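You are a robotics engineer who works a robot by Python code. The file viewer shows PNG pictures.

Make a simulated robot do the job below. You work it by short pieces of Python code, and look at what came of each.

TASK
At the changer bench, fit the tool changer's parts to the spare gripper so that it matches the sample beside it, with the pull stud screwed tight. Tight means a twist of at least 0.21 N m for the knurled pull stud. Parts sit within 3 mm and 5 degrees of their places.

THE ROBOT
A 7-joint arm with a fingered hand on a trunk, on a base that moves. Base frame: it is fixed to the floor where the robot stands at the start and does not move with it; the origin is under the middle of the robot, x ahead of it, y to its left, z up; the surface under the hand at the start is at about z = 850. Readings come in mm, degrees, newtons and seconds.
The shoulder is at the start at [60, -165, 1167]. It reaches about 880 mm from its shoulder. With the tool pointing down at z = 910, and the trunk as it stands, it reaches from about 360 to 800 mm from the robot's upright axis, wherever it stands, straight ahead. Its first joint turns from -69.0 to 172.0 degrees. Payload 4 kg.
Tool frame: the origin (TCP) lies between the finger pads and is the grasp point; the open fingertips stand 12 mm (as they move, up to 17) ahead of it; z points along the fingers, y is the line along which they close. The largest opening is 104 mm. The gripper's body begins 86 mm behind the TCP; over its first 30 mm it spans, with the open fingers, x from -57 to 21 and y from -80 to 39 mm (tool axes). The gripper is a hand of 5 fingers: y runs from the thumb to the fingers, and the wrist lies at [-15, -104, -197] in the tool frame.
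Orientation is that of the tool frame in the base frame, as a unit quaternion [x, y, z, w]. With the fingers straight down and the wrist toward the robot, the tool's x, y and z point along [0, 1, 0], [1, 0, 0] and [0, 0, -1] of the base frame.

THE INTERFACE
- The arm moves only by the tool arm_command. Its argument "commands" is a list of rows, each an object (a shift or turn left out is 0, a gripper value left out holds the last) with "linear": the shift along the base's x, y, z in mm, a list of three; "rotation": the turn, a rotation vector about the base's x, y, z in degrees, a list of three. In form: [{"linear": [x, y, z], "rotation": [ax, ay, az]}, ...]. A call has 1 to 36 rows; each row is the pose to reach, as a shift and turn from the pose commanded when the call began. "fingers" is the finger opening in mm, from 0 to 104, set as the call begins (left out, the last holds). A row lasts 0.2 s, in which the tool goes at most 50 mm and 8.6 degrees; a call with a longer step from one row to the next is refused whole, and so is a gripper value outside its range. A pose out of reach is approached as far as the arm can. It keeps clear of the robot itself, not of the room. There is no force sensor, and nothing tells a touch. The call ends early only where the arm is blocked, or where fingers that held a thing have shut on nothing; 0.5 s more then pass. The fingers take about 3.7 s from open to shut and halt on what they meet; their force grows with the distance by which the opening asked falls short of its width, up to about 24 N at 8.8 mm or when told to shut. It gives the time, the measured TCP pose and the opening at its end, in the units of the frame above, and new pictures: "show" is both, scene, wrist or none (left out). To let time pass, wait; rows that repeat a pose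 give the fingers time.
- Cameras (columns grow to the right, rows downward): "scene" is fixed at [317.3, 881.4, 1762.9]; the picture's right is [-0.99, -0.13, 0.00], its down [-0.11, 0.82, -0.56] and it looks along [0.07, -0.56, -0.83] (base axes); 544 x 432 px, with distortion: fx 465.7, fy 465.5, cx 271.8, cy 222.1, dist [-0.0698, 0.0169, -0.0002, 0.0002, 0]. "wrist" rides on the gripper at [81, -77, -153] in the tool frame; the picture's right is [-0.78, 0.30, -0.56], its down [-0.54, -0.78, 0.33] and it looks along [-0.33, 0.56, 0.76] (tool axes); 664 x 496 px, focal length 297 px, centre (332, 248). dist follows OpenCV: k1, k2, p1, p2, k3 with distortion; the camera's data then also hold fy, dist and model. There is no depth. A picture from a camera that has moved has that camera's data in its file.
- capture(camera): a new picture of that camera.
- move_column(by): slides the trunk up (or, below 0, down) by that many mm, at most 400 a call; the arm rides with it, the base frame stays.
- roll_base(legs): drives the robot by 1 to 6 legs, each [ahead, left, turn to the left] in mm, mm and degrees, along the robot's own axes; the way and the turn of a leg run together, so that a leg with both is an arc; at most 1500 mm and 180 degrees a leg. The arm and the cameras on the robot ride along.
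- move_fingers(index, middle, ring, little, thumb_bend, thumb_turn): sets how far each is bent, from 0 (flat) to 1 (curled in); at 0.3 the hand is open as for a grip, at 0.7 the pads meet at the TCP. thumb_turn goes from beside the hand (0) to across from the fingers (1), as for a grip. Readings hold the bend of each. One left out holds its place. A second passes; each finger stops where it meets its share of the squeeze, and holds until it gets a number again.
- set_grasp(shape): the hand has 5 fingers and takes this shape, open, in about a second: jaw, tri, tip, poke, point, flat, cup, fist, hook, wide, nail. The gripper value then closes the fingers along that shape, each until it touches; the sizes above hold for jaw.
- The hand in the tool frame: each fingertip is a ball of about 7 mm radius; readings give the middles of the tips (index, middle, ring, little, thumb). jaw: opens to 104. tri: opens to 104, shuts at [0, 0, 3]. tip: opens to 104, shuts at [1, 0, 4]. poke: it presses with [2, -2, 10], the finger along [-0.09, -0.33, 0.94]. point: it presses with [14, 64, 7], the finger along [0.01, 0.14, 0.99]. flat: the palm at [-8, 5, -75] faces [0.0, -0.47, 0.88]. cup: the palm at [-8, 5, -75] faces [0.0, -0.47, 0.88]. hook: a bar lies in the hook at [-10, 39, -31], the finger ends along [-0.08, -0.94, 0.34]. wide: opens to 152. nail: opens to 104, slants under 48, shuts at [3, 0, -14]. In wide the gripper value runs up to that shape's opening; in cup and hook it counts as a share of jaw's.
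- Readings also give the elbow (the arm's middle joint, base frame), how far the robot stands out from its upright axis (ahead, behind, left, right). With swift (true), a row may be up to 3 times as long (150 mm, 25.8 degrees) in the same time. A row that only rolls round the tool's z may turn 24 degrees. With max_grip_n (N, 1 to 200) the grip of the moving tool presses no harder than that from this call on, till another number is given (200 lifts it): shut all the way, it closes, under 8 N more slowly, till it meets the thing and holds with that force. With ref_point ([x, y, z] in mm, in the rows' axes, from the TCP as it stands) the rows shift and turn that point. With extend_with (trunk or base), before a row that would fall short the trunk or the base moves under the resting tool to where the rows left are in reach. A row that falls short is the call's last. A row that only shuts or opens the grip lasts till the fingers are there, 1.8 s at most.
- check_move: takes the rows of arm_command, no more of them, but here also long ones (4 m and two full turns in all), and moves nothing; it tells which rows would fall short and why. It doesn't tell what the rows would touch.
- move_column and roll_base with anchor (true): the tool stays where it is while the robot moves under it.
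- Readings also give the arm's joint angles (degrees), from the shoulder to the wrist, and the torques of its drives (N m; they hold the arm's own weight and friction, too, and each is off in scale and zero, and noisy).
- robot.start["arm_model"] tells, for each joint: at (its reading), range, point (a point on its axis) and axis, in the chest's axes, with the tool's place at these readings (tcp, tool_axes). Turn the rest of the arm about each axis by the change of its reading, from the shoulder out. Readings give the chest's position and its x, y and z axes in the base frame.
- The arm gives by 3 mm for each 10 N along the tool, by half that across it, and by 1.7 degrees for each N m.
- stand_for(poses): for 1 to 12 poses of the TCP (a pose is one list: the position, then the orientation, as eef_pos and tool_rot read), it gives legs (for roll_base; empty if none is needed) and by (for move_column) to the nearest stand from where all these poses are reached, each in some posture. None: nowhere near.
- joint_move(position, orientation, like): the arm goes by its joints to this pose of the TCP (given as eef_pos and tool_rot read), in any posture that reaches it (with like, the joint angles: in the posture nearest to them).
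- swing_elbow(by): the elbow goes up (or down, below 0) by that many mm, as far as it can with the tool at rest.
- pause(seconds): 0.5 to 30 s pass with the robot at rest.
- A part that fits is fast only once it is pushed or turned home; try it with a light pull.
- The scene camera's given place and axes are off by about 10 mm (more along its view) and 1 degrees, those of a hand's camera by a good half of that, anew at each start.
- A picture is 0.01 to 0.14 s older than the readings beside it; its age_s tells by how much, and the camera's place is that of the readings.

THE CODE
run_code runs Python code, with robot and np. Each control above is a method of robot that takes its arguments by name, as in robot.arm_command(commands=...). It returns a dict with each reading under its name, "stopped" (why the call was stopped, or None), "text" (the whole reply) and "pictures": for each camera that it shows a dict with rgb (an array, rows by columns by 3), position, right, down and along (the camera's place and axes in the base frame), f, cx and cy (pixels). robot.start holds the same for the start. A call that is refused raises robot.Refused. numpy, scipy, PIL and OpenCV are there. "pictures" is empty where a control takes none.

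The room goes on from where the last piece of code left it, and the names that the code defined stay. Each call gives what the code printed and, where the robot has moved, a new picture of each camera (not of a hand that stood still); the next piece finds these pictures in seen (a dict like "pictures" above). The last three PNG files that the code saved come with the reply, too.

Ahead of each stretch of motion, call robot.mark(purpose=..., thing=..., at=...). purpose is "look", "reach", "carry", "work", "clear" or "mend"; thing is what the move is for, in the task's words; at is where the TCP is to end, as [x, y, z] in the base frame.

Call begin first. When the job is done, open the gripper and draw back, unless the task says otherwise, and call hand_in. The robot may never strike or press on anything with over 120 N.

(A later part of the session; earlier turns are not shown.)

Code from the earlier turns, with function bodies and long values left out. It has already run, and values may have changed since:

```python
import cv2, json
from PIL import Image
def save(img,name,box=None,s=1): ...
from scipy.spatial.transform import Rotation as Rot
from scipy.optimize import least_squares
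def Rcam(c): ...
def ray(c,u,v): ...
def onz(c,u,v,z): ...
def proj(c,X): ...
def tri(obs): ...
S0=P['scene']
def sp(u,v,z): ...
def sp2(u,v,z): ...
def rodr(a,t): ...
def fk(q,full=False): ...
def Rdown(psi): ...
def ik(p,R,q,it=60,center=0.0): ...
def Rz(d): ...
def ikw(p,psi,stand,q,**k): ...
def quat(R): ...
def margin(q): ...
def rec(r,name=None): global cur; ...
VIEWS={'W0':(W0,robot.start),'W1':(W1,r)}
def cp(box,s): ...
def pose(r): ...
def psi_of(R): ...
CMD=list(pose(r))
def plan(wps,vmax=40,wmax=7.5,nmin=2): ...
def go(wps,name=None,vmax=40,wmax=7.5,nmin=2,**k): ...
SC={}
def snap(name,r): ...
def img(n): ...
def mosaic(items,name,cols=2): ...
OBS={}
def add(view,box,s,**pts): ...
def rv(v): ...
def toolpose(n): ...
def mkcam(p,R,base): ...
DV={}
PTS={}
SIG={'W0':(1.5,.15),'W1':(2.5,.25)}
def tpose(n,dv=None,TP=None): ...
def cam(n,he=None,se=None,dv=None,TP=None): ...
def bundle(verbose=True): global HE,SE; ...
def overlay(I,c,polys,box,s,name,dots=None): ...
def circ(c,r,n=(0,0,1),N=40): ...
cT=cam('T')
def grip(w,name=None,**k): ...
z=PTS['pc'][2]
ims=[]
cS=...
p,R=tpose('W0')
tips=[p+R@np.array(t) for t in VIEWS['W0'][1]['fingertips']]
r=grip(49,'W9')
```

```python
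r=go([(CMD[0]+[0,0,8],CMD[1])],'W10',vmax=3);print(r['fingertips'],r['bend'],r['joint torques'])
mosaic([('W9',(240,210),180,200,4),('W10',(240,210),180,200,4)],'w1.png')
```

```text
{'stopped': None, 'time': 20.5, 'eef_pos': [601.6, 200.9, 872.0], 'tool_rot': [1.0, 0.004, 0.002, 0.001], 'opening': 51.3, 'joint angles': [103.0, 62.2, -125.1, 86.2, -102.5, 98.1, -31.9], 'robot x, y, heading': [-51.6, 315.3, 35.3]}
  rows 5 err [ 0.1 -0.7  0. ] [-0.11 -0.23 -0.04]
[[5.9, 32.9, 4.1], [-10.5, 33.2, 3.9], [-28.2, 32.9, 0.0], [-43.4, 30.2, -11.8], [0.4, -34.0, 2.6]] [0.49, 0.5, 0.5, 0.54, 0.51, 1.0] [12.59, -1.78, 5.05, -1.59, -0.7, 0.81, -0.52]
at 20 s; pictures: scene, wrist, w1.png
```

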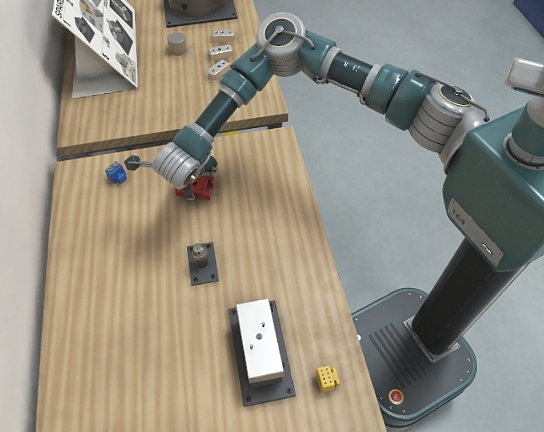

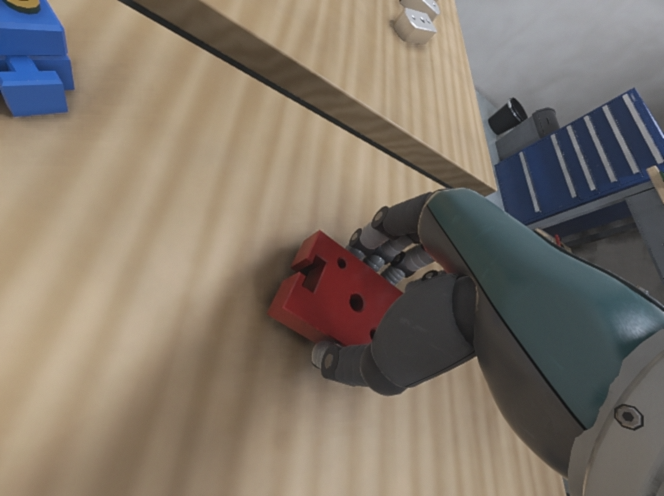

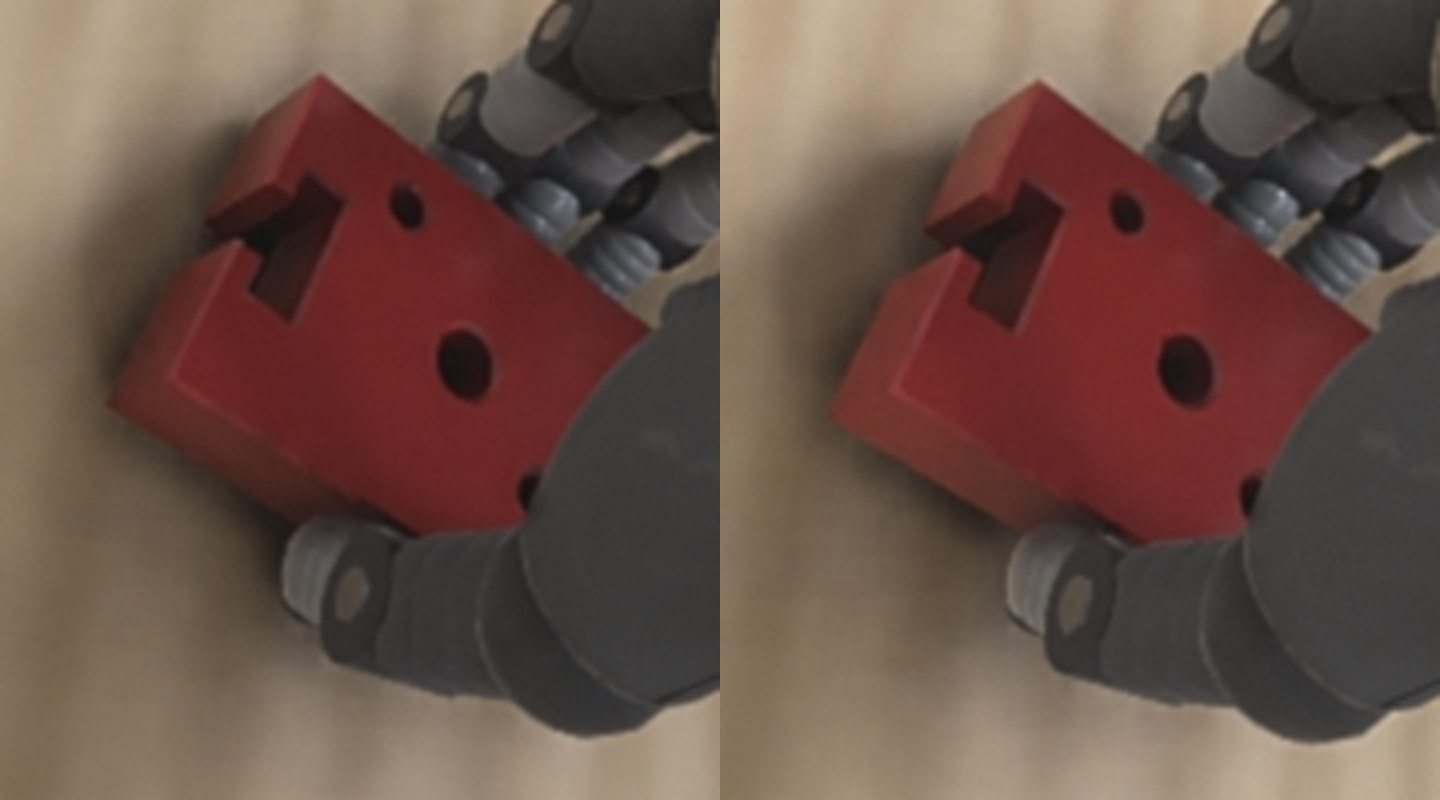

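```python
def blob(I,u,v,rad,ch=0,it=3):
    G=I[:,:,ch].astype(float) if ch is not None else I.mean(2)
    yy,xx=np.mgrid[0:G.shape[0],0:G.shape[1]];xx=xx+.5;yy=yy+.5
    for _ in range(it):
        d=np.hypot(xx-u,yy-v);m=d<rad
        bg=np.median(G[(d>=rad-1)&(d<rad+1.5)]);fg=np.percentile(G[m],10)
        w=np.clip(((bg-G[m])/(bg-fg)-.25)/.4,0,1);u=(w*xx[m]).sum()/w.sum();v=(w*yy[m]).sum()/w.sum()
    return np.array([u,v])
def plate_px(n): return np.r_[blob(img(n),356.5,303,12),blob(img(n),341.7,263,8)]
print(plate_px('W10'))
robot.mark(purpose='carry',thing='red adapter plate onto the spare gripper',at=[386,582,949])
r=go([((598,207,905),Rdown(-87)),((555,275,955),Rdown(-67))],'W11',vmax=16,wmax=5)
print(plate_px('W11'))
if not r['stopped'] and abs(plate_px('W11')-plate_px('W10')).max()<1.5:
    r=go([((470,425,985),Rdown(-22)),((392,565,988),Rdown(18.5))],'W12',vmax=28,wmax=7)
    print(plate_px('W12'));save(img('W12'),'w1.png',(150,200,450,440),4)
```

```text
[356.67 302.79 341.69 263.32]
{'stopped': None, 'time': 22.9, 'eef_pos': [554.5, 275.0, 954.5], 'tool_rot': [0.98, 0.2, 0.0, 0.0], 'opening': 51.3, 'joint angles': [113.8, 61.7, -122.6, 104.8, -105.2, 105.5, -39.2], 'robot x, y, heading': [-51.6, 315.3, 35.3]}
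  rows 10 err [-0.5  0.  -0.5] [0.   0.   0.07]
[356.6  302.96 342.33 262.82]
{'stopped': None, 'time': 26.3, 'eef_pos': [392.3, 566.2, 987.2], 'tool_rot': [0.585, 0.811, 0.0, -0.003], 'opening': 51.6, 'joint angles': [112.9, 33.5, -111.9, 119.7, -114.5, 81.0, -73.9], 'robot x, y, heading': [-51.6, 315.3, 35.3]}
  rows 14 err [ 0.3  1.2 -0.8] [ 0.2   0.28 -0.11]
[356.5  302.72 342.22 263.58]
at 26 s; pictures: scene, wrist, w1.png
```

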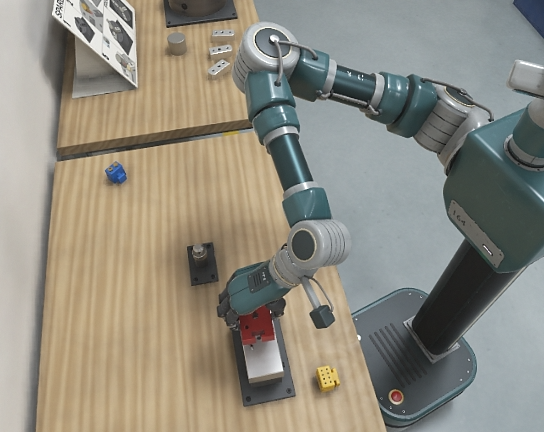

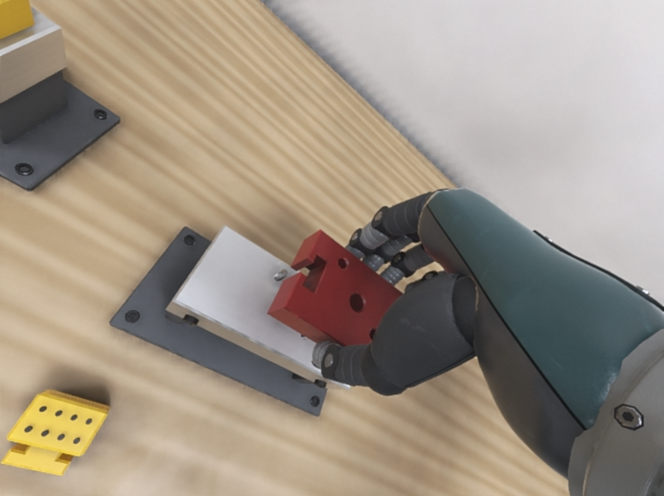

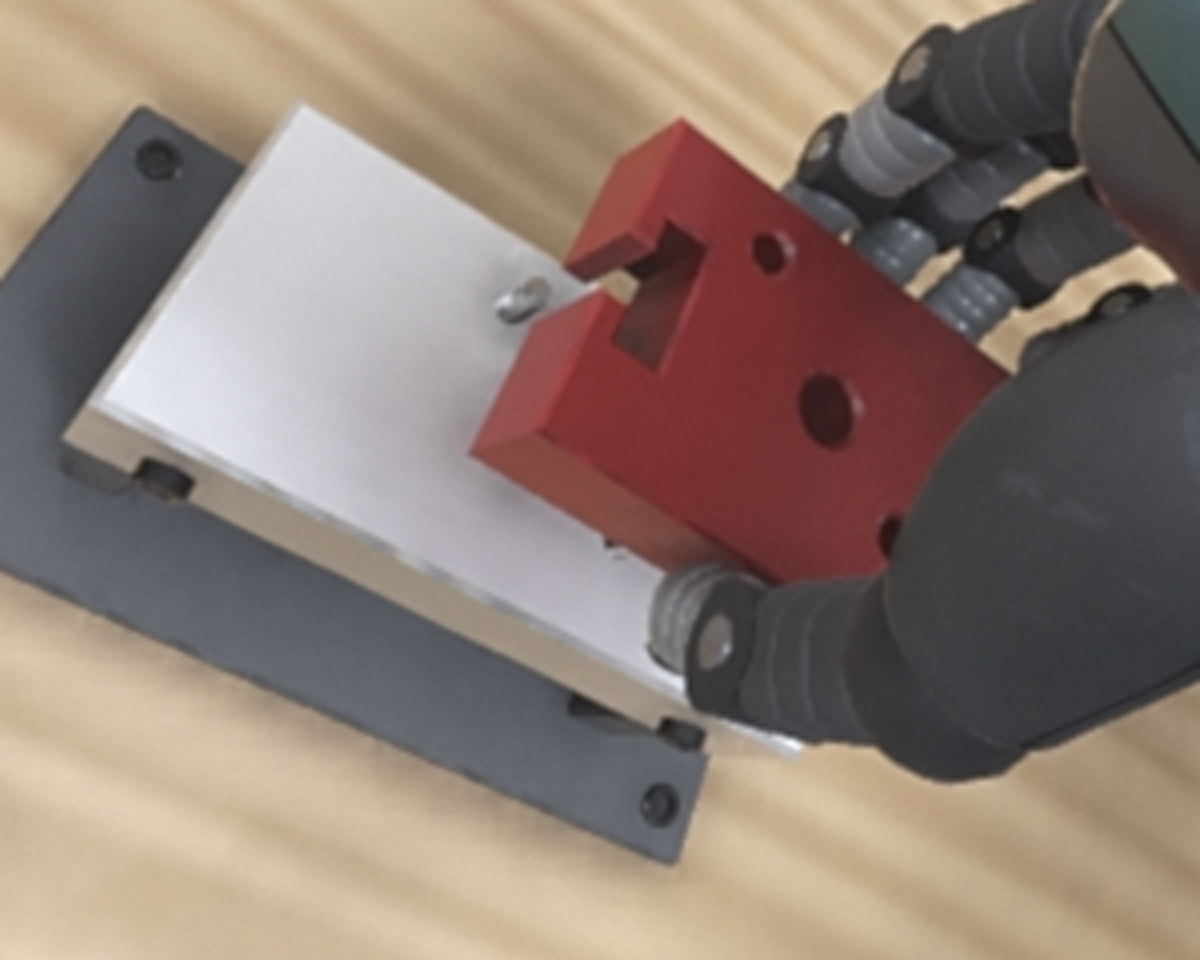

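```python
save(img('W12'),'w1.png',(255,220,415,360),8)
save(img('W12'),'w2.png',(100,215,300,345),7)
mosaic([('W12',(0,384),112,112,6),('W12',(290,365),67,67,10),('W5',(250,225),134,134,5),('W12',(0,90),134,134,5)],'w3.png')
```

```text
at 26 s; pictures: w1.png, w2.png, w3.png
```

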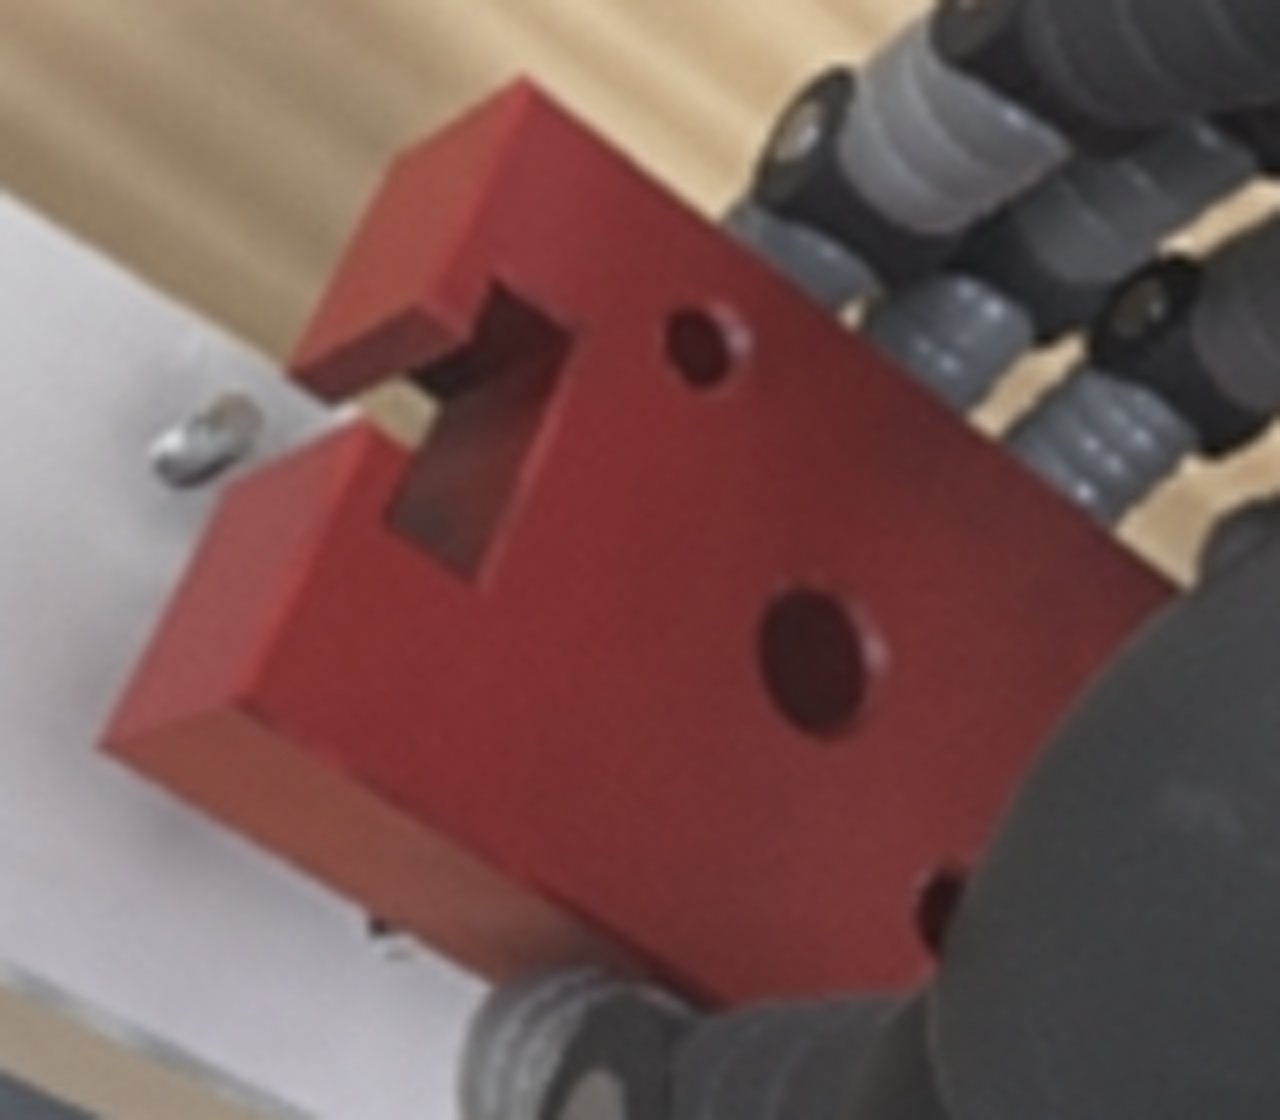

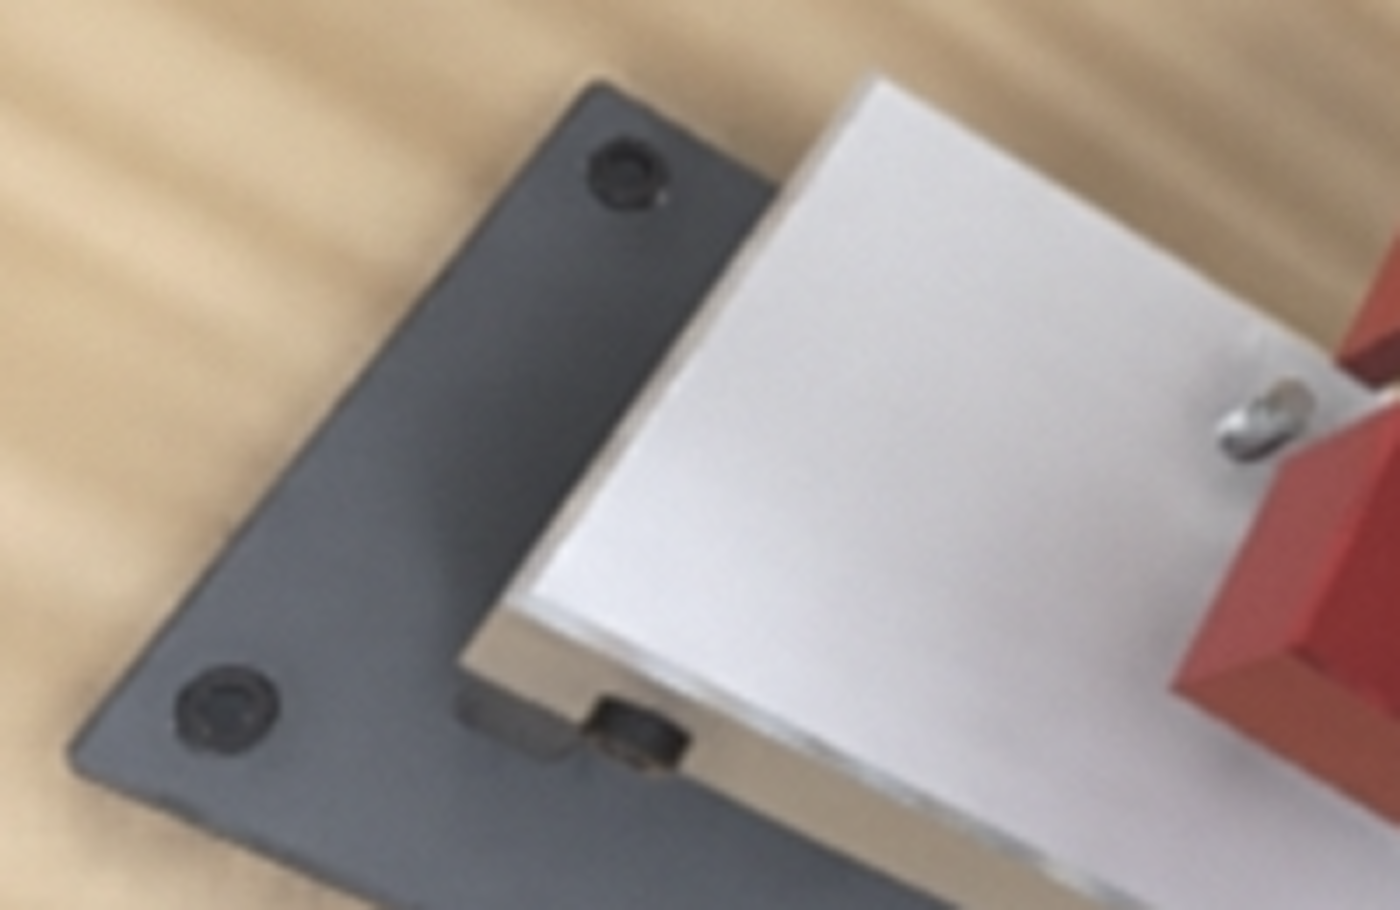

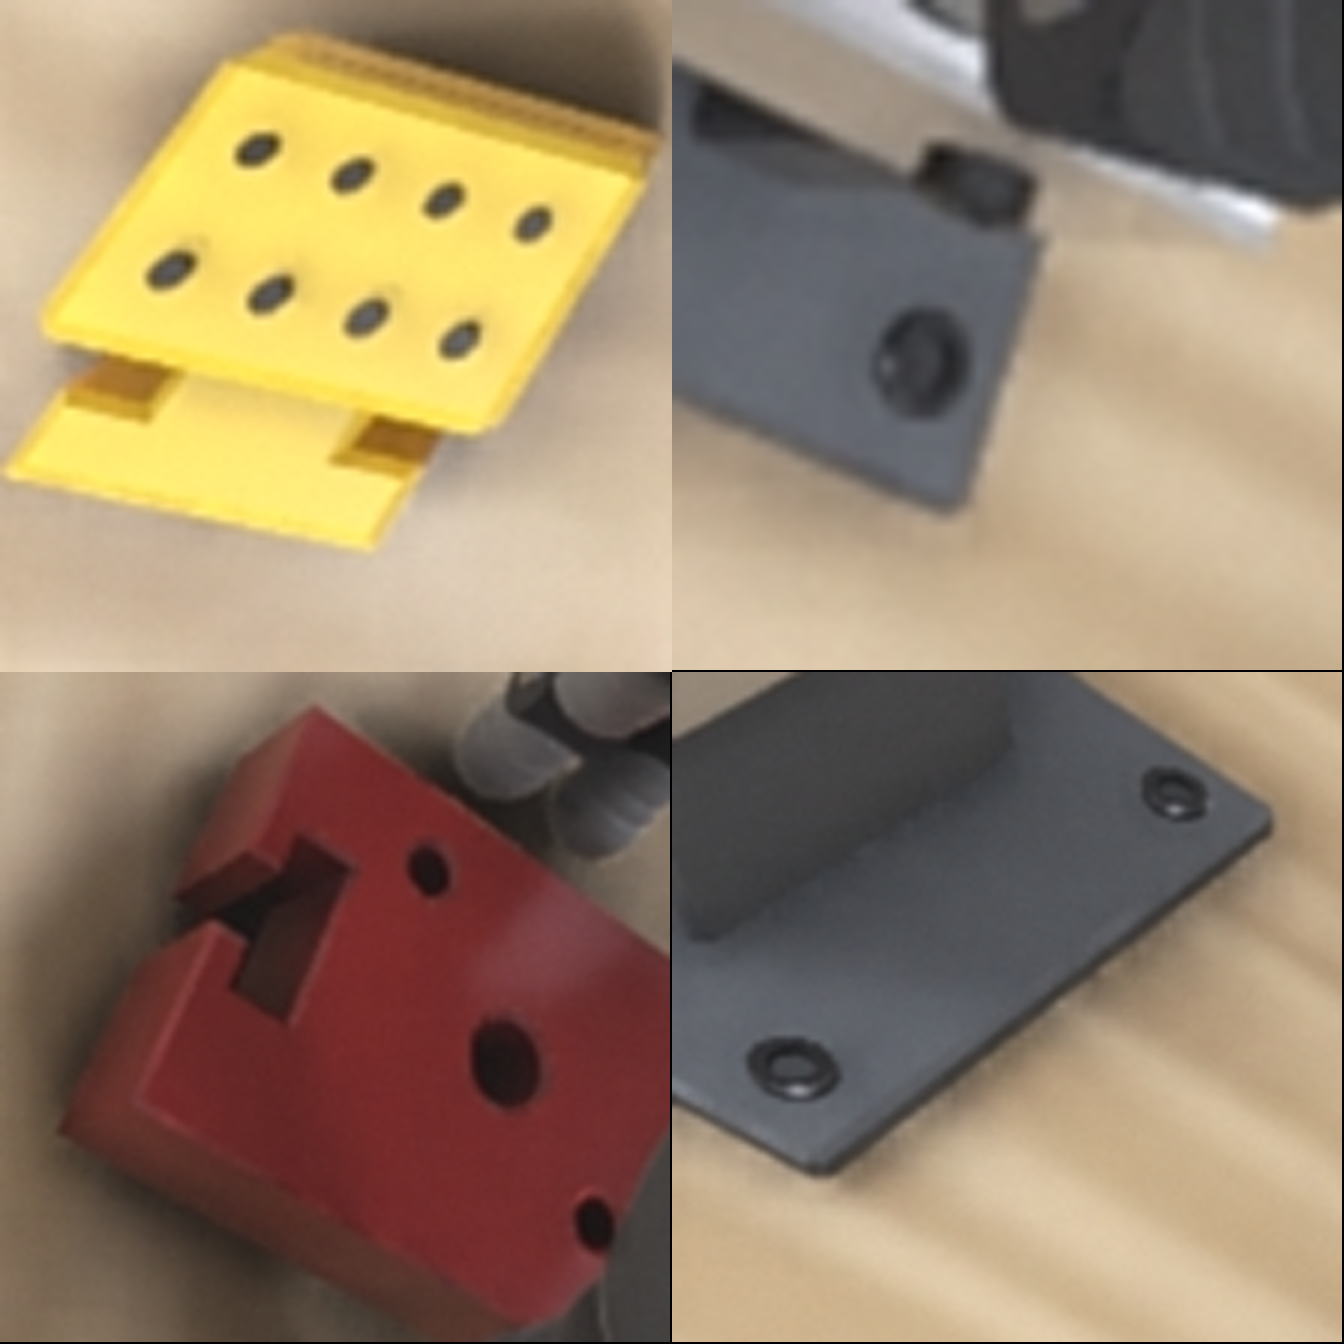

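```python
add('W12',(0,384),6,y0=(257,150),y1=(352,175),y2=(444,200),y3=(533,224),y4=(171,270),y5=(271,294),y6=(367,317),y7=(460,340))
add('W12',(100,215),7,gfl=(629,173),gnl=(228,709),w4=(877,72),w3=(520,595));add('W12',(290,365),10,gnr=(251,361));add('W2',(50,200),5,gnr=(1202,677))
add('W12',(255,220),8,pinB=(238,418));add('W2',(195,225),14,pinB=(270,200))
add('W5',(250,225),5,pa=(316,33),pd=(139,428),pdb=(58,459),pc=(506,391),ph1=(429,197),ph2=(595,552))
bundle(['pc','pa','pd','pdb','ph1','ph2','hole','stop','y0','b1','pinB','w1','w2','w3','w4','gfl','gnl','gnr'])
from scipy.ndimage import map_coordinates,gaussian_filter1d
def edge_find(I,uv,nr,w=2.0):
    t=np.arange(-w-1.5,w+1.51,.1);tg=np.c_[-nr[:,1],nr[:,0]];prof=0
    for o in(-1,0,1):
        Q=uv[:,None,:]+t[None,:,None]*nr[:,None,:]+o*tg[:,None,:]*.8
        prof=prof+np.stack([map_coordinates(I[:,:,c].astype(float),[Q[...,1]-.5,Q[...,0]-.5],order=1) for c in range(3)],-1)/3
    g=np.linalg.norm(gaussian_filter1d(prof,6,axis=1,order=1,mode='nearest'),axis=2)*10
    g[:,abs(t)>w]=0;k=g.argmax(1)
    return uv+t[k][:,None]*nr,g.max(1)*(abs(t[k])<w-.15)
def seg(a,b,t0=.1,t1=.9,n=8): return np.array(a,float)+np.linspace(t0,t1,n)[:,None]*(np.array(b,float)-a)
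def edgefit(model,x0,sig,ws=(2.5,1.5,1.2),gmin=5,extra=None,xp=None):
    """model(x)-> list of (image,cam,[polyline pts])"""
    x=np.array(x0,float);xp=x.copy() if xp is None else np.array(xp,float)
    for w in ws:
        T=[];N=[];G=[]
        for I,c,lines in model(x):
            uv=[proj(c,L) for L in lines];tg=np.vstack([np.gradient(u,axis=0) for u in uv]);tg/=np.linalg.norm(tg,axis=1)[:,None];nr=np.c_[tg[:,1],-tg[:,0]]
            t,g=edge_find(I,np.vstack(uv),nr,w);T.append(t);N.append(nr);G.append(g)
        T=np.vstack(T);N=np.vstack(N);G=np.concatenate(G);Wt=np.clip(G/20,0,1)*(G>gmin)
        def raw(x): return ((np.vstack([proj(c,np.vstack(l)) for I,c,l in model(x)])-T)*N).sum(1)
        def res(x): return np.r_[raw(x)*Wt/.25,(x-xp)/sig,extra(x) if extra else []]
        s=least_squares(res,x,loss='soft_l1',f_scale=1.);x=s.x
    e=raw(x)[Wt>0];print('edge rms',np.sqrt((e**2).mean()).round(2),'med',np.median(abs(e)).round(2),len(e),'/',len(Wt))
    return x,np.sqrt(np.diag(np.linalg.inv(s.jac.T@s.jac)))
def xf(x): 
    R=rv([x[3],x[4],0])@Rz(x[5]);return lambda P_:np.asarray(P_,float)@R.T+x[:3]
def plate_outline(d):
    L,Wd,H,n1,l1,h1,d1,n2,l2,h2,d2=d
    return np.array([(L,-Wd),(L,-n1),(L-l1,-n1),(L-l1,-h1),(L-d1,-h1),(L-d1,h1),(L-l1,h1),(L-l1,n1),(L,n1),(L,Wd),(-L,Wd),(-L,n2),(-L+l2,n2),(-L+l2,h2),(-L+d2,h2),(-L+d2,-h2),(-L+l2,-h2),(-L+l2,-n2),(-L,-n2),(-L,-Wd)])
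def plate_edges(d,kind):
    o=plate_outline(d);t=np.c_[o,np.full(20,d[2])];b=np.c_[o,np.zeros(20)]
    if kind in('hand','W4'):
        E=[seg(t[0],t[19],.03,.6 if kind=='hand' else .95,24),seg(t[0],b[0]),seg(b[0],b[1]),seg(t[0],t[1]),seg(t[1],b[1]),seg(t[8],b[8]),seg(b[8],b[9],n=12),seg(t[8],t[9]),seg(t[9],b[9]),seg(b[9],b[10],.03,.42,16),seg(t[9],t[10],.03,.42,12),seg(t[3],t[4],.2,.8,4),seg(t[4],t[5]),seg(t[5],t[6],.2,.8,4),seg(t[6],t[7],.25,.75,3),seg(t[2],t[3],.25,.75,3),seg(t[7],t[8],.25,.75,3)]
        if kind=='W4':E+=[seg(t[19],t[18]),seg(t[15],t[14],.1,.85,10),seg(t[15],t[16],.25,.75,3),seg(t[16],t[17],.25,.75,3),seg(t[12],t[11],.3,.7,2),seg(t[17],t[18],.3,.7,2)]
    if kind=='W3':
        E=[seg(t[0],t[19],.03,.75,16),seg(t[0],t[1]),seg(t[8],t[9]),seg(t[9],b[9]),seg(b[9],b[10],n=16),seg(t[9],t[10],n=16),seg(t[10],t[11]),seg(t[4],t[5]),seg(t[13],t[14],.3,.7,2),seg(t[12],t[13],.3,.7,2)]
    return E
def m(x): return [(img(n),cam(n),[xf(x)(e) for e in plate_edges(x[6:],k)]) for n,k in(('W3','W3'),('W4','W4'),('W5','hand'))]
x0=np.r_[PTS['pc'][:2],PTS['pdb'][2],0,0,-1.8,41.6,27.6,21,4.5,5,10.5,13,10,5,16.5,13]
xp,sd=edgefit(m,x0,np.r_[2,2,2,.05,.05,2,np.ones(11)*2]);print(xp,sd);PD=xp[6:]
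Rp=Rz(xp[5])
for k in('pc','ph1','ph2'):print(k,Rp.T@(PTS[k]-xp[:3]))
def pl_wire(x,d=None):
    d=PD if d is None else d;o=plate_outline(d);o=np.vstack([o,o[:1]])
    return [(xf(x)(np.c_[o,np.full(21,d[2])]),(0,255,0)),(xf(x)(np.c_[o,np.zeros(21)]),(0,200,255))]
overlay(img('W4'),cam('W4'),pl_wire(xp),(215,255,365,385),8,'w1.png')
```

```text
W0 rms 0.14 [] [-0.5  -1.03 -0.71  0.02  0.08 -0.05]
W1 rms 0.12 [] [ 0.53  0.18 -1.16 -0.08  0.   -0.12]
W12 rms 0.08 [] [ 0.14 -0.09  0.26  0.   -0.04 -0.02]
W2 rms 0.09 [] [-0.26  0.22 -0.23  0.03  0.03  0.03]
W3 rms 0.1 [] [ 0.29 -0.14  0.07 -0.04  0.02 -0.  ]
W4 rms 0.19 [] [ 0.17  0.04 -0.12  0.01 -0.05 -0.  ]
W5 rms 0.1 [] [-0.33  0.05  0.1   0.    0.03  0.04]
S rms 0.23 [('w3', array([-0.4,  1. ]))] 
HE [ 6.76 -2.78  1.71  0.25 -0.05 -0.42] [0.7  1.06 1.06 0.12 0.11 0.17]
SE [-1.42 -9.41 -2.4   0.36 -0.52 -0.17]
b1 [815.81 188.17 890.32] [1.07 1.37 1.3 ]
gfl [394.25 676.34 860.86] [1.19 0.8  1.67]
gnl [320.73 651.68 860.97] [1.04 0.73 1.67]
gnr [376.86 483.8  860.87] [0.77 0.86 1.69]
hole [385.54 580.09 935.27] [0.98 0.62 1.5 ]
pa [638.65 174.58 871.46] [0.62 0.85 1.03]
pc [597.97 204.04 871.64] [0.54 0.75 1.01]
pd [640.12 229.84 871.66] [0.57 0.85 1.02]
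pdb [640.33 229.98 850.37] [0.58 0.85 1.08]
ph1 [616.32 186.04 871.6 ] [0.58 0.79 1.02]
ph2 [579.14 216.72 871.51] [0.51 0.71 1.  ]
pinB [397.43 603.21 945.84] [1.58 0.65 2.68]
stop [541.57 399.03 923.35] [0.59 0.8  1.16]
w1 [437.64 521.74 935.28] [1.   0.77 1.5 ]
w2 [379.53 502.55 935.25] [0.8  0.76 1.51]
w3 [333.43 637.28 935.26] [1.02 0.66 1.51]
w4 [392.61 656.89 935.07] [1.17 0.73 1.5 ]
y0 [255.74 637.07 891.22] [1.01 0.72 1.5 ]
edge rms 0.32 med 0.15 382 / 410
[597.78 203.89 850.94  -0.02   0.06  -2.11  42.    27.98  20.31   4.83   4.84  11.13  13.     9.75   4.42  15.99  12.78] [0.06 0.06 0.15 0.05 0.07 0.06 0.05 0.04 0.15 0.06 0.07 0.07 0.07 0.16 0.17 0.14 0.13]
pc [ 0.18  0.16 20.7 ]
ph1 [ 19.19 -17.15  20.65]
ph2 [-19.1   12.14  20.57]
at 26 s; pictures: w1.png
```

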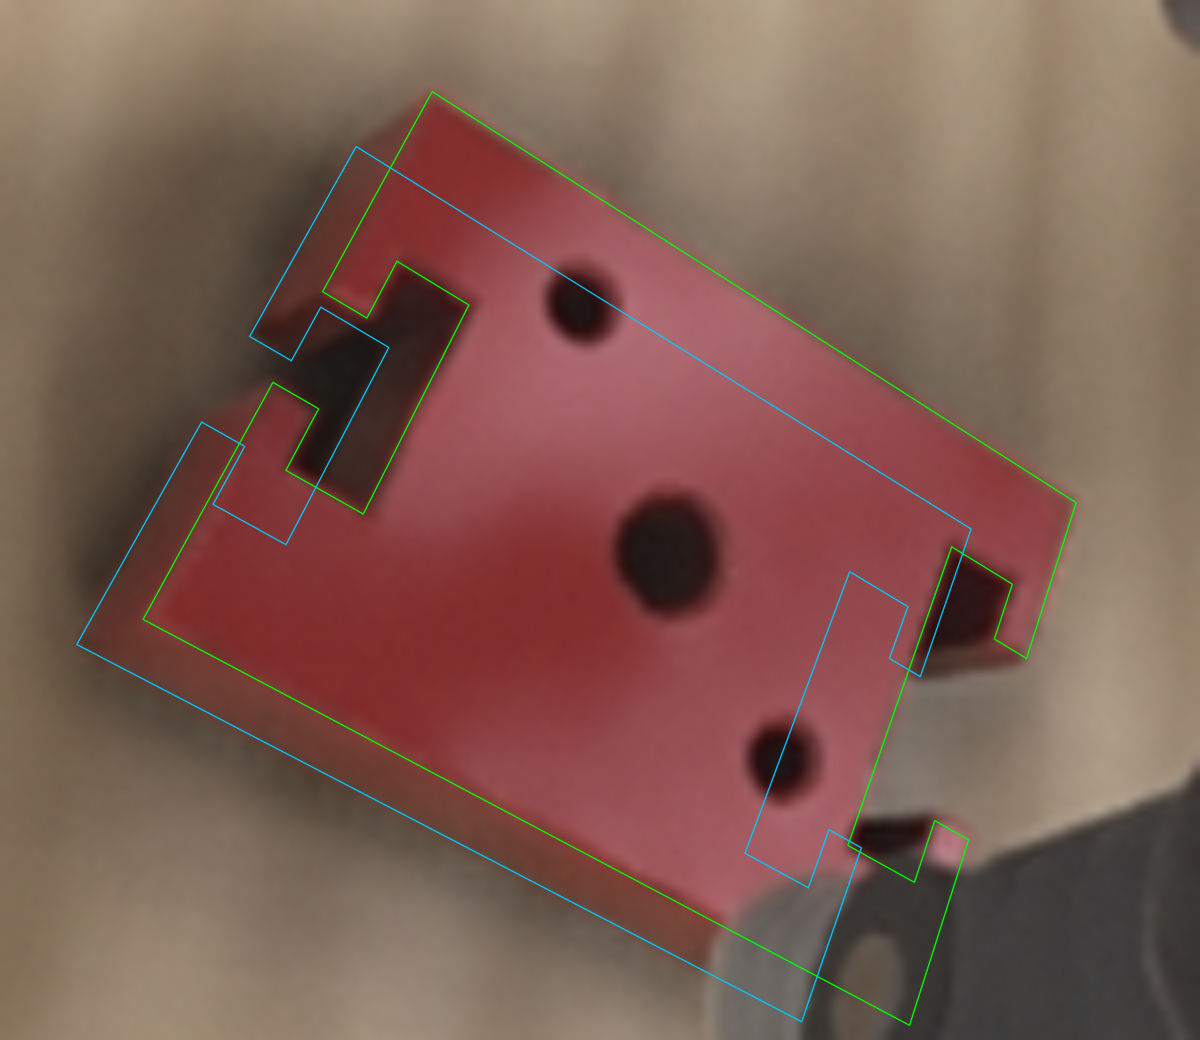

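```python
GH=108.5;GC=PTS['hole'].copy();G=np.r_[GC,0,0,GH]
def T_of(x): return np.array(x[:3]),rv([x[3],x[4],0])@Rz(x[5])
def x_of(p,R):
    z=R[:,2];a=np.cross([0,0,1.],z);n=np.linalg.norm(a);t=a/max(n,1e-12)*np.degrees(np.arcsin(n));Y=rv(t).T@R
    return np.r_[p,t[:2],np.degrees(np.arctan2(Y[1,0],Y[0,0]))]
def fit_plate(n,x0,sig=(5,5,5,3,3,5),ws=(4,2.5,1.5,1.2)):
    c=cam(n);I=img(n);E=plate_edges(PD,'hand')
    x,sd=edgefit(lambda x:[(I,c,[xf(x)(e) for e in E])],x0,np.array(sig),ws=ws);print(n,'plate',x,sd);return x
p,R=tpose('W12')
x0=np.r_[p+R@[-2.5,0,12],0,0,psi_of(R)+90]
xh=fit_plate('W12',x0)
for n in('W8','W9','W10','W11'):
    p_,R_=tpose(n);x_=fit_plate(n,np.r_[p_+R_@[-2.5,0,12],0,0,psi_of(R_)+90]);pp,RR=T_of(x_);print('  in tool',R_.T@(pp-p_),np.degrees(Rot.from_matrix(R_.T@RR@np.diag([1,-1,-1])).as_rotvec()))
pp,RR=T_of(xh);print('W12 in tool',R.T@(pp-p),np.degrees(Rot.from_matrix(R.T@RR@np.diag([1,-1,-1])).as_rotvec()))
def pins(h=12): return [(circ(xf(G)([a,b,z]),2.5),(255,0,255)) for a,b in((19,-17),(-19,12)) for z in(0,h)]+[(circ(GC,5.5),(255,0,255))]
overlay(img('W12'),cam('W12'),pl_wire(xh)+pins()+[(circ(xf(xh)([a,b,PD[2]]),r_),(0,255,0)) for a,b,r_ in((19,-17,3.3),(-19,12,3.3),(0,0,5.5))],(255,220,415,360),8,'w1.png')
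overlay(img('W2'),cam('W2'),pins(),(195,225,275,305),12,'w2.png')
```

```text
edge rms 0.15 med 0.09 122 / 145
W12 plate [393.26 564.74 974.61   1.76   0.58 107.02] [0.12 0.05 0.18 0.17 0.14 0.08]
edge rms 0.24 med 0.11 122 / 145
W8 plate [600.17 202.51 852.11  -0.22   0.3   -0.15] [0.1  0.22 0.32 0.26 0.19 0.11]
  in tool [-1.46 -0.6  11.05] [-0.09 -0.54  0.67]
edge rms 0.25 med 0.13 124 / 145
W9 plate [597.9  200.9  851.28   0.03   0.28  -2.09] [0.11 0.24 0.34 0.25 0.19 0.11]
  in tool [-1.81  0.52 11.1 ] [ 0.04 -0.52  2.57]
edge rms 0.17 med 0.1 119 / 145
W10 plate [599.52 201.33 860.42   0.21  -0.25  -1.28] [0.07 0.13 0.22 0.2  0.16 0.1 ]
  in tool [-2.07 -0.32 11.16] [0.28 0.02 1.78]
edge rms 0.2 med 0.08 112 / 145
W11 plate [553.18 274.05 942.71   0.41  -1.26  21.58] [0.05 0.12 0.2  0.18 0.2  0.09]
  in tool [-2.15  0.37 12.04] [-0.12  1.36  1.44]
W12 in tool [-2.07  0.37 12.03] [-0.12  1.53  1.39]
at 26 s; pictures: w1.png, w2.png
```

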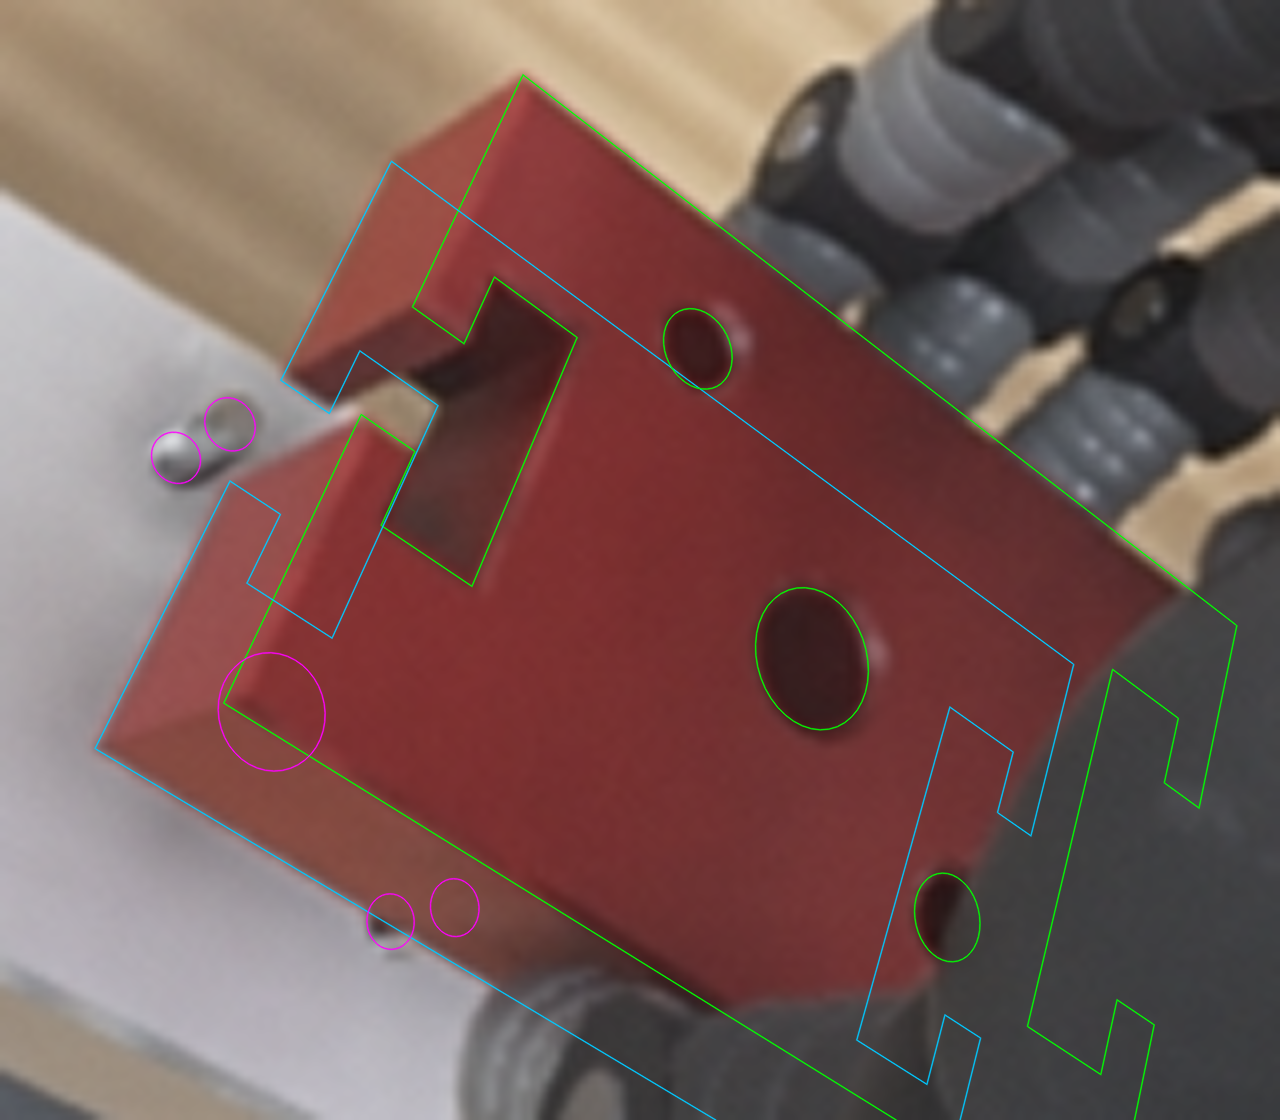

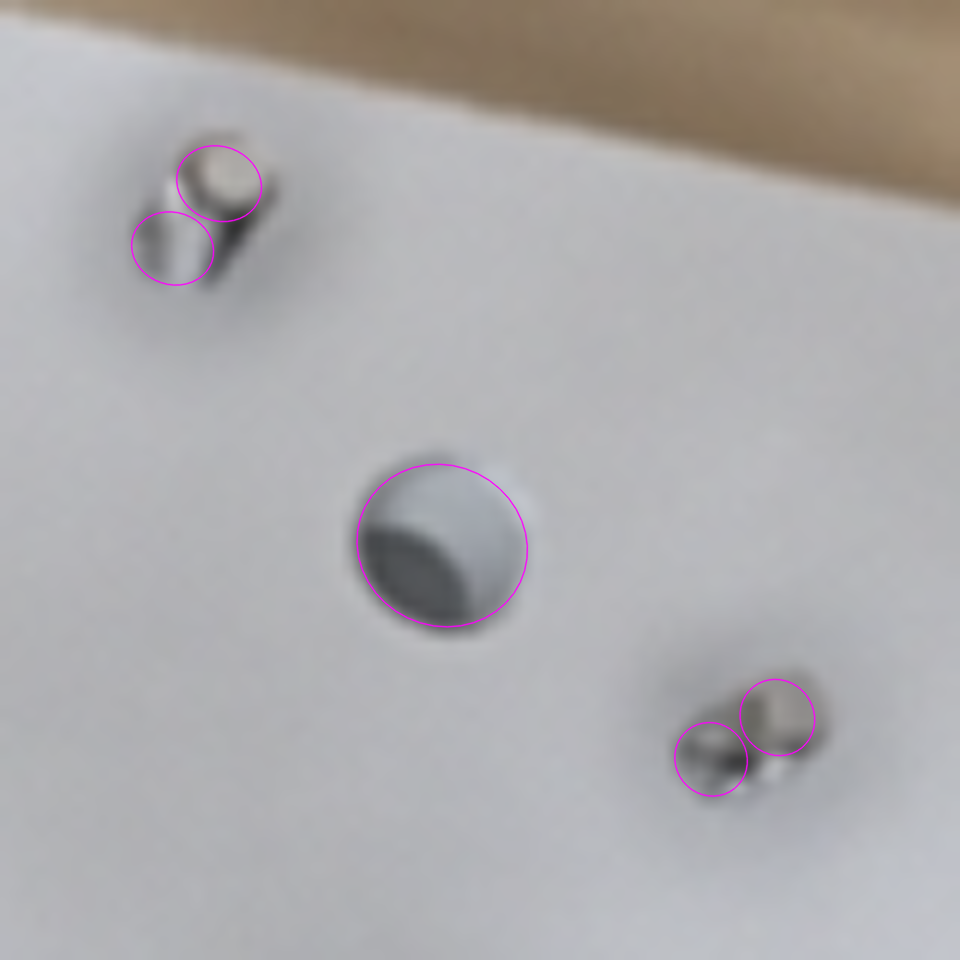

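```python
def ortho(n,X,half,res=.35):
    g=np.arange(-half,half+1e-6,res);xx,yy=np.meshgrid(g,g);Q=np.c_[X[0]+xx.ravel(),X[1]+yy.ravel(),np.full(xx.size,X[2])]
    uv=proj(cam(n),Q)-.5
    if uv.min()<0 or uv[:,0].max()>663 or uv[:,1].max()>495: return None
    return cv2.remap(img(n).astype(np.float32),uv[:,0].reshape(xx.shape).astype(np.float32),uv[:,1].reshape(xx.shape).astype(np.float32),cv2.INTER_CUBIC)
def track(ref,new,names,half=7,srch=5,thr=.8):
    res=.25
    for k in names:
        h=3.5 if k[0]=='y' else half;X=PTS[k];A=ortho(ref,X,h,res);B=ortho(new,X,h+(3.5 if k[0]=='y' else srch),res)
        if A is None or B is None: continue
        M=cv2.matchTemplate(B,A,cv2.TM_CCOEFF_NORMED);j,i=np.unravel_index(M.argmax(),M.shape)
        if M.max()<thr or min(i,j)==0 or max(i,j)==M.shape[0]-1: print('  skip',k,M.max().round(2));continue
        f=lambda a,b,c:(a-c)/(2*(a-2*b+c))
        d=(np.array([i+f(*M[j,i-1:i+2]),j+f(*M[j-1:j+2,i])])-(M.shape[0]-1)/2)*res
        OBS[(new,k)]=tuple(proj(cam(new),X+[d[0],d[1],0])[0])
def locate(n):
    TP=toolpose(n);ks=[k for (v,k) in OBS if v==n and k in PTS];X=np.array([PTS[k] for k in ks]);uv=np.array([OBS[(n,k)] for k in ks]);a,b=SIG.get(n,(.6,.1))
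    s=least_squares(lambda d:np.r_[(proj(cam(n,dv=d,TP=TP),X)-uv).ravel()/.15,d[:3]/a,d[3:]/b],np.zeros(6),loss='soft_l1',f_scale=1.5)
    DV[n]=s.x;e=proj(cam(n),X)-uv
    print(n,'dv',s.x,'n',len(ks),'rms',np.sqrt((e**2).mean()).round(2),[(k,ee.round(1)) for k,ee in zip(ks,e) if abs(ee).max()>.4])
GF=['gfl','gnl','gnr','w3','w4']+['y%d'%i for i in range(8)]
def cmd_for(n,xcur,xt):
    """commanded pose that takes the held part from xcur (seen in view n) to xt"""
    p,R=tpose(n);pc,Rc=T_of(xcur);pt,Rt=T_of(xt);D=Rt@Rc.T
    return CMD[0]+(pt+D@(p-pc)-p),D@CMD[1]
tgt=cmd_for('W12',xh,G+[0,0,17,0,0,0]);print(tgt[0],psi_of(tgt[1]))
r=go([tgt],'W13',vmax=12)
track('W12','W13',GF);locate('W13');xh=fit_plate('W13',G+[0,0,17,0,0,0]);print('off',xh-G)
overlay(img('W13'),cam('W13'),pl_wire(xh)+pins(13),(160,200,420,400),5,'w1.png')
```

```text
[384.1  580.69 965.59] 19.97780949300914
{'stopped': None, 'time': 27.5, 'eef_pos': [385.6, 579.7, 965.0], 'tool_rot': [0.575, 0.818, -0.006, 0.012], 'opening': 51.6, 'joint angles': [110.5, 29.4, -113.0, 117.8, -116.6, 81.1, -72.9], 'robot x, y, heading': [-51.6, 315.3, 35.3]}
  rows 4 err [ 1.5  -0.99 -0.59] [ 0.39 -0.11 -0.18]
W13 dv [ 0.03 -0.31  0.47  0.01  0.12  0.  ] n 13 rms 0.93 [('w3', array([ 4.7, -0.1]))]
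edge rms 0.15 med 0.07 125 / 145
W13 plate [386.59 578.16 953.71   0.1   -0.09 108.34] [0.14 0.05 0.2  0.18 0.15 0.09]
off [ 1.05 -1.93 18.44  0.1  -0.09 -0.16]
at 27 s; pictures: scene, wrist, w1.png
```

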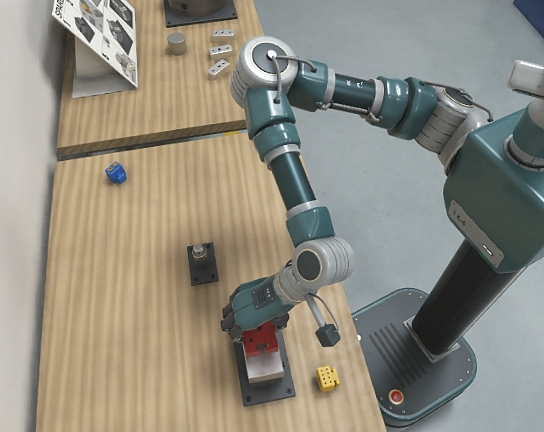

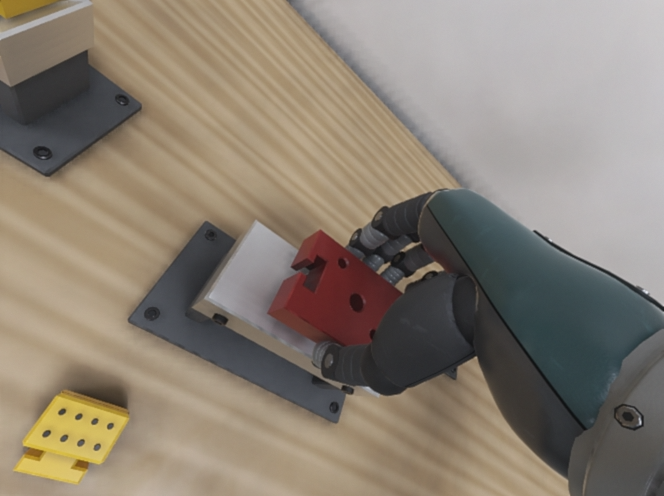

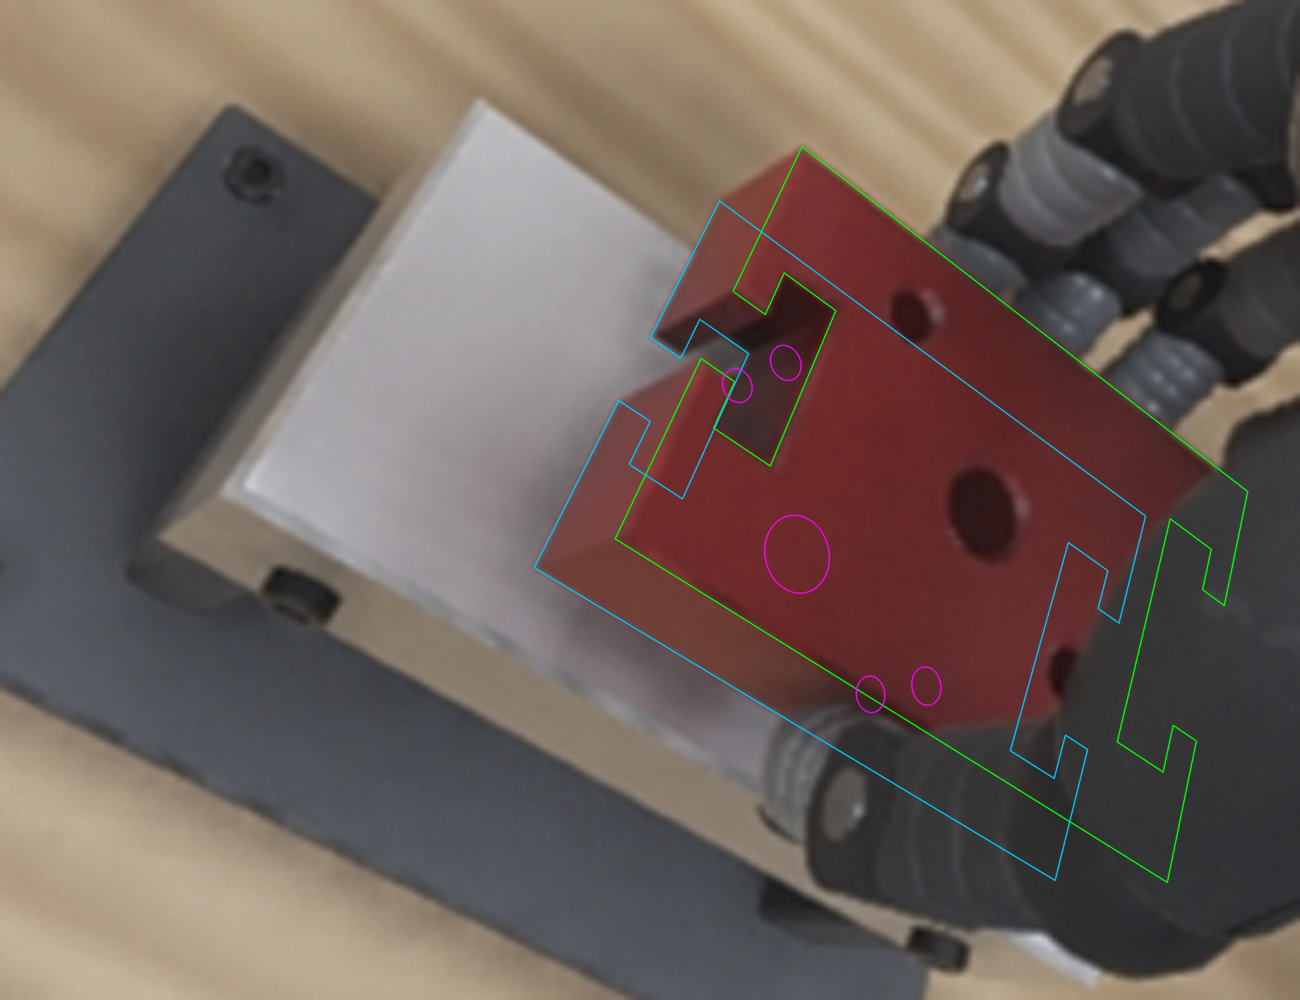

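```python
GF.remove('w3');del OBS[('W13','w3')];locate('W13');xh=fit_plate('W13',xh);print('off',xh-G)
tgt=cmd_for('W13',xh,G+[0,0,15,0,0,0]);print(tgt[0]-CMD[0])
r=go([tgt],'W14',vmax=12)
track('W12','W14',GF);locate('W14');xh=fit_plate('W14',G+[0,0,15,0,0,0]);print('off',xh-G)
```

```text
W13 dv [-0.16 -0.28  0.44 -0.01 -0.01  0.01] n 12 rms 0.05 []
edge rms 0.15 med 0.08 125 / 145
W13 plate [386.39 578.19 953.72   0.06  -0.2  108.35] [0.14 0.05 0.2  0.18 0.15 0.08]
off [ 0.85 -1.9  18.46  0.06 -0.2  -0.15]
[-0.81  1.91 -3.45]
{'stopped': None, 'time': 28.1, 'eef_pos': [383.5, 583.0, 961.5], 'tool_rot': [0.571, 0.821, -0.009, 0.009], 'opening': 51.2, 'joint angles': [110.0, 29.3, -112.9, 117.4, -116.5, 80.5, -73.3], 'robot x, y, heading': [-51.6, 315.3, 35.3]}
  rows 2 err [ 0.21  0.4  -0.63] [0.36 0.17 0.23]
W14 dv [-0.25 -0.81  0.15  0.01 -0.03 -0.05] n 12 rms 0.08 []
edge rms 0.19 med 0.1 127 / 145
W14 plate [384.38 581.14 950.57   1.07   0.25 108.28] [0.14 0.05 0.2  0.18 0.15 0.09]
off [-1.16  1.05 15.3   1.07  0.25 -0.22]
at 28 s; pictures: scene, wrist
```

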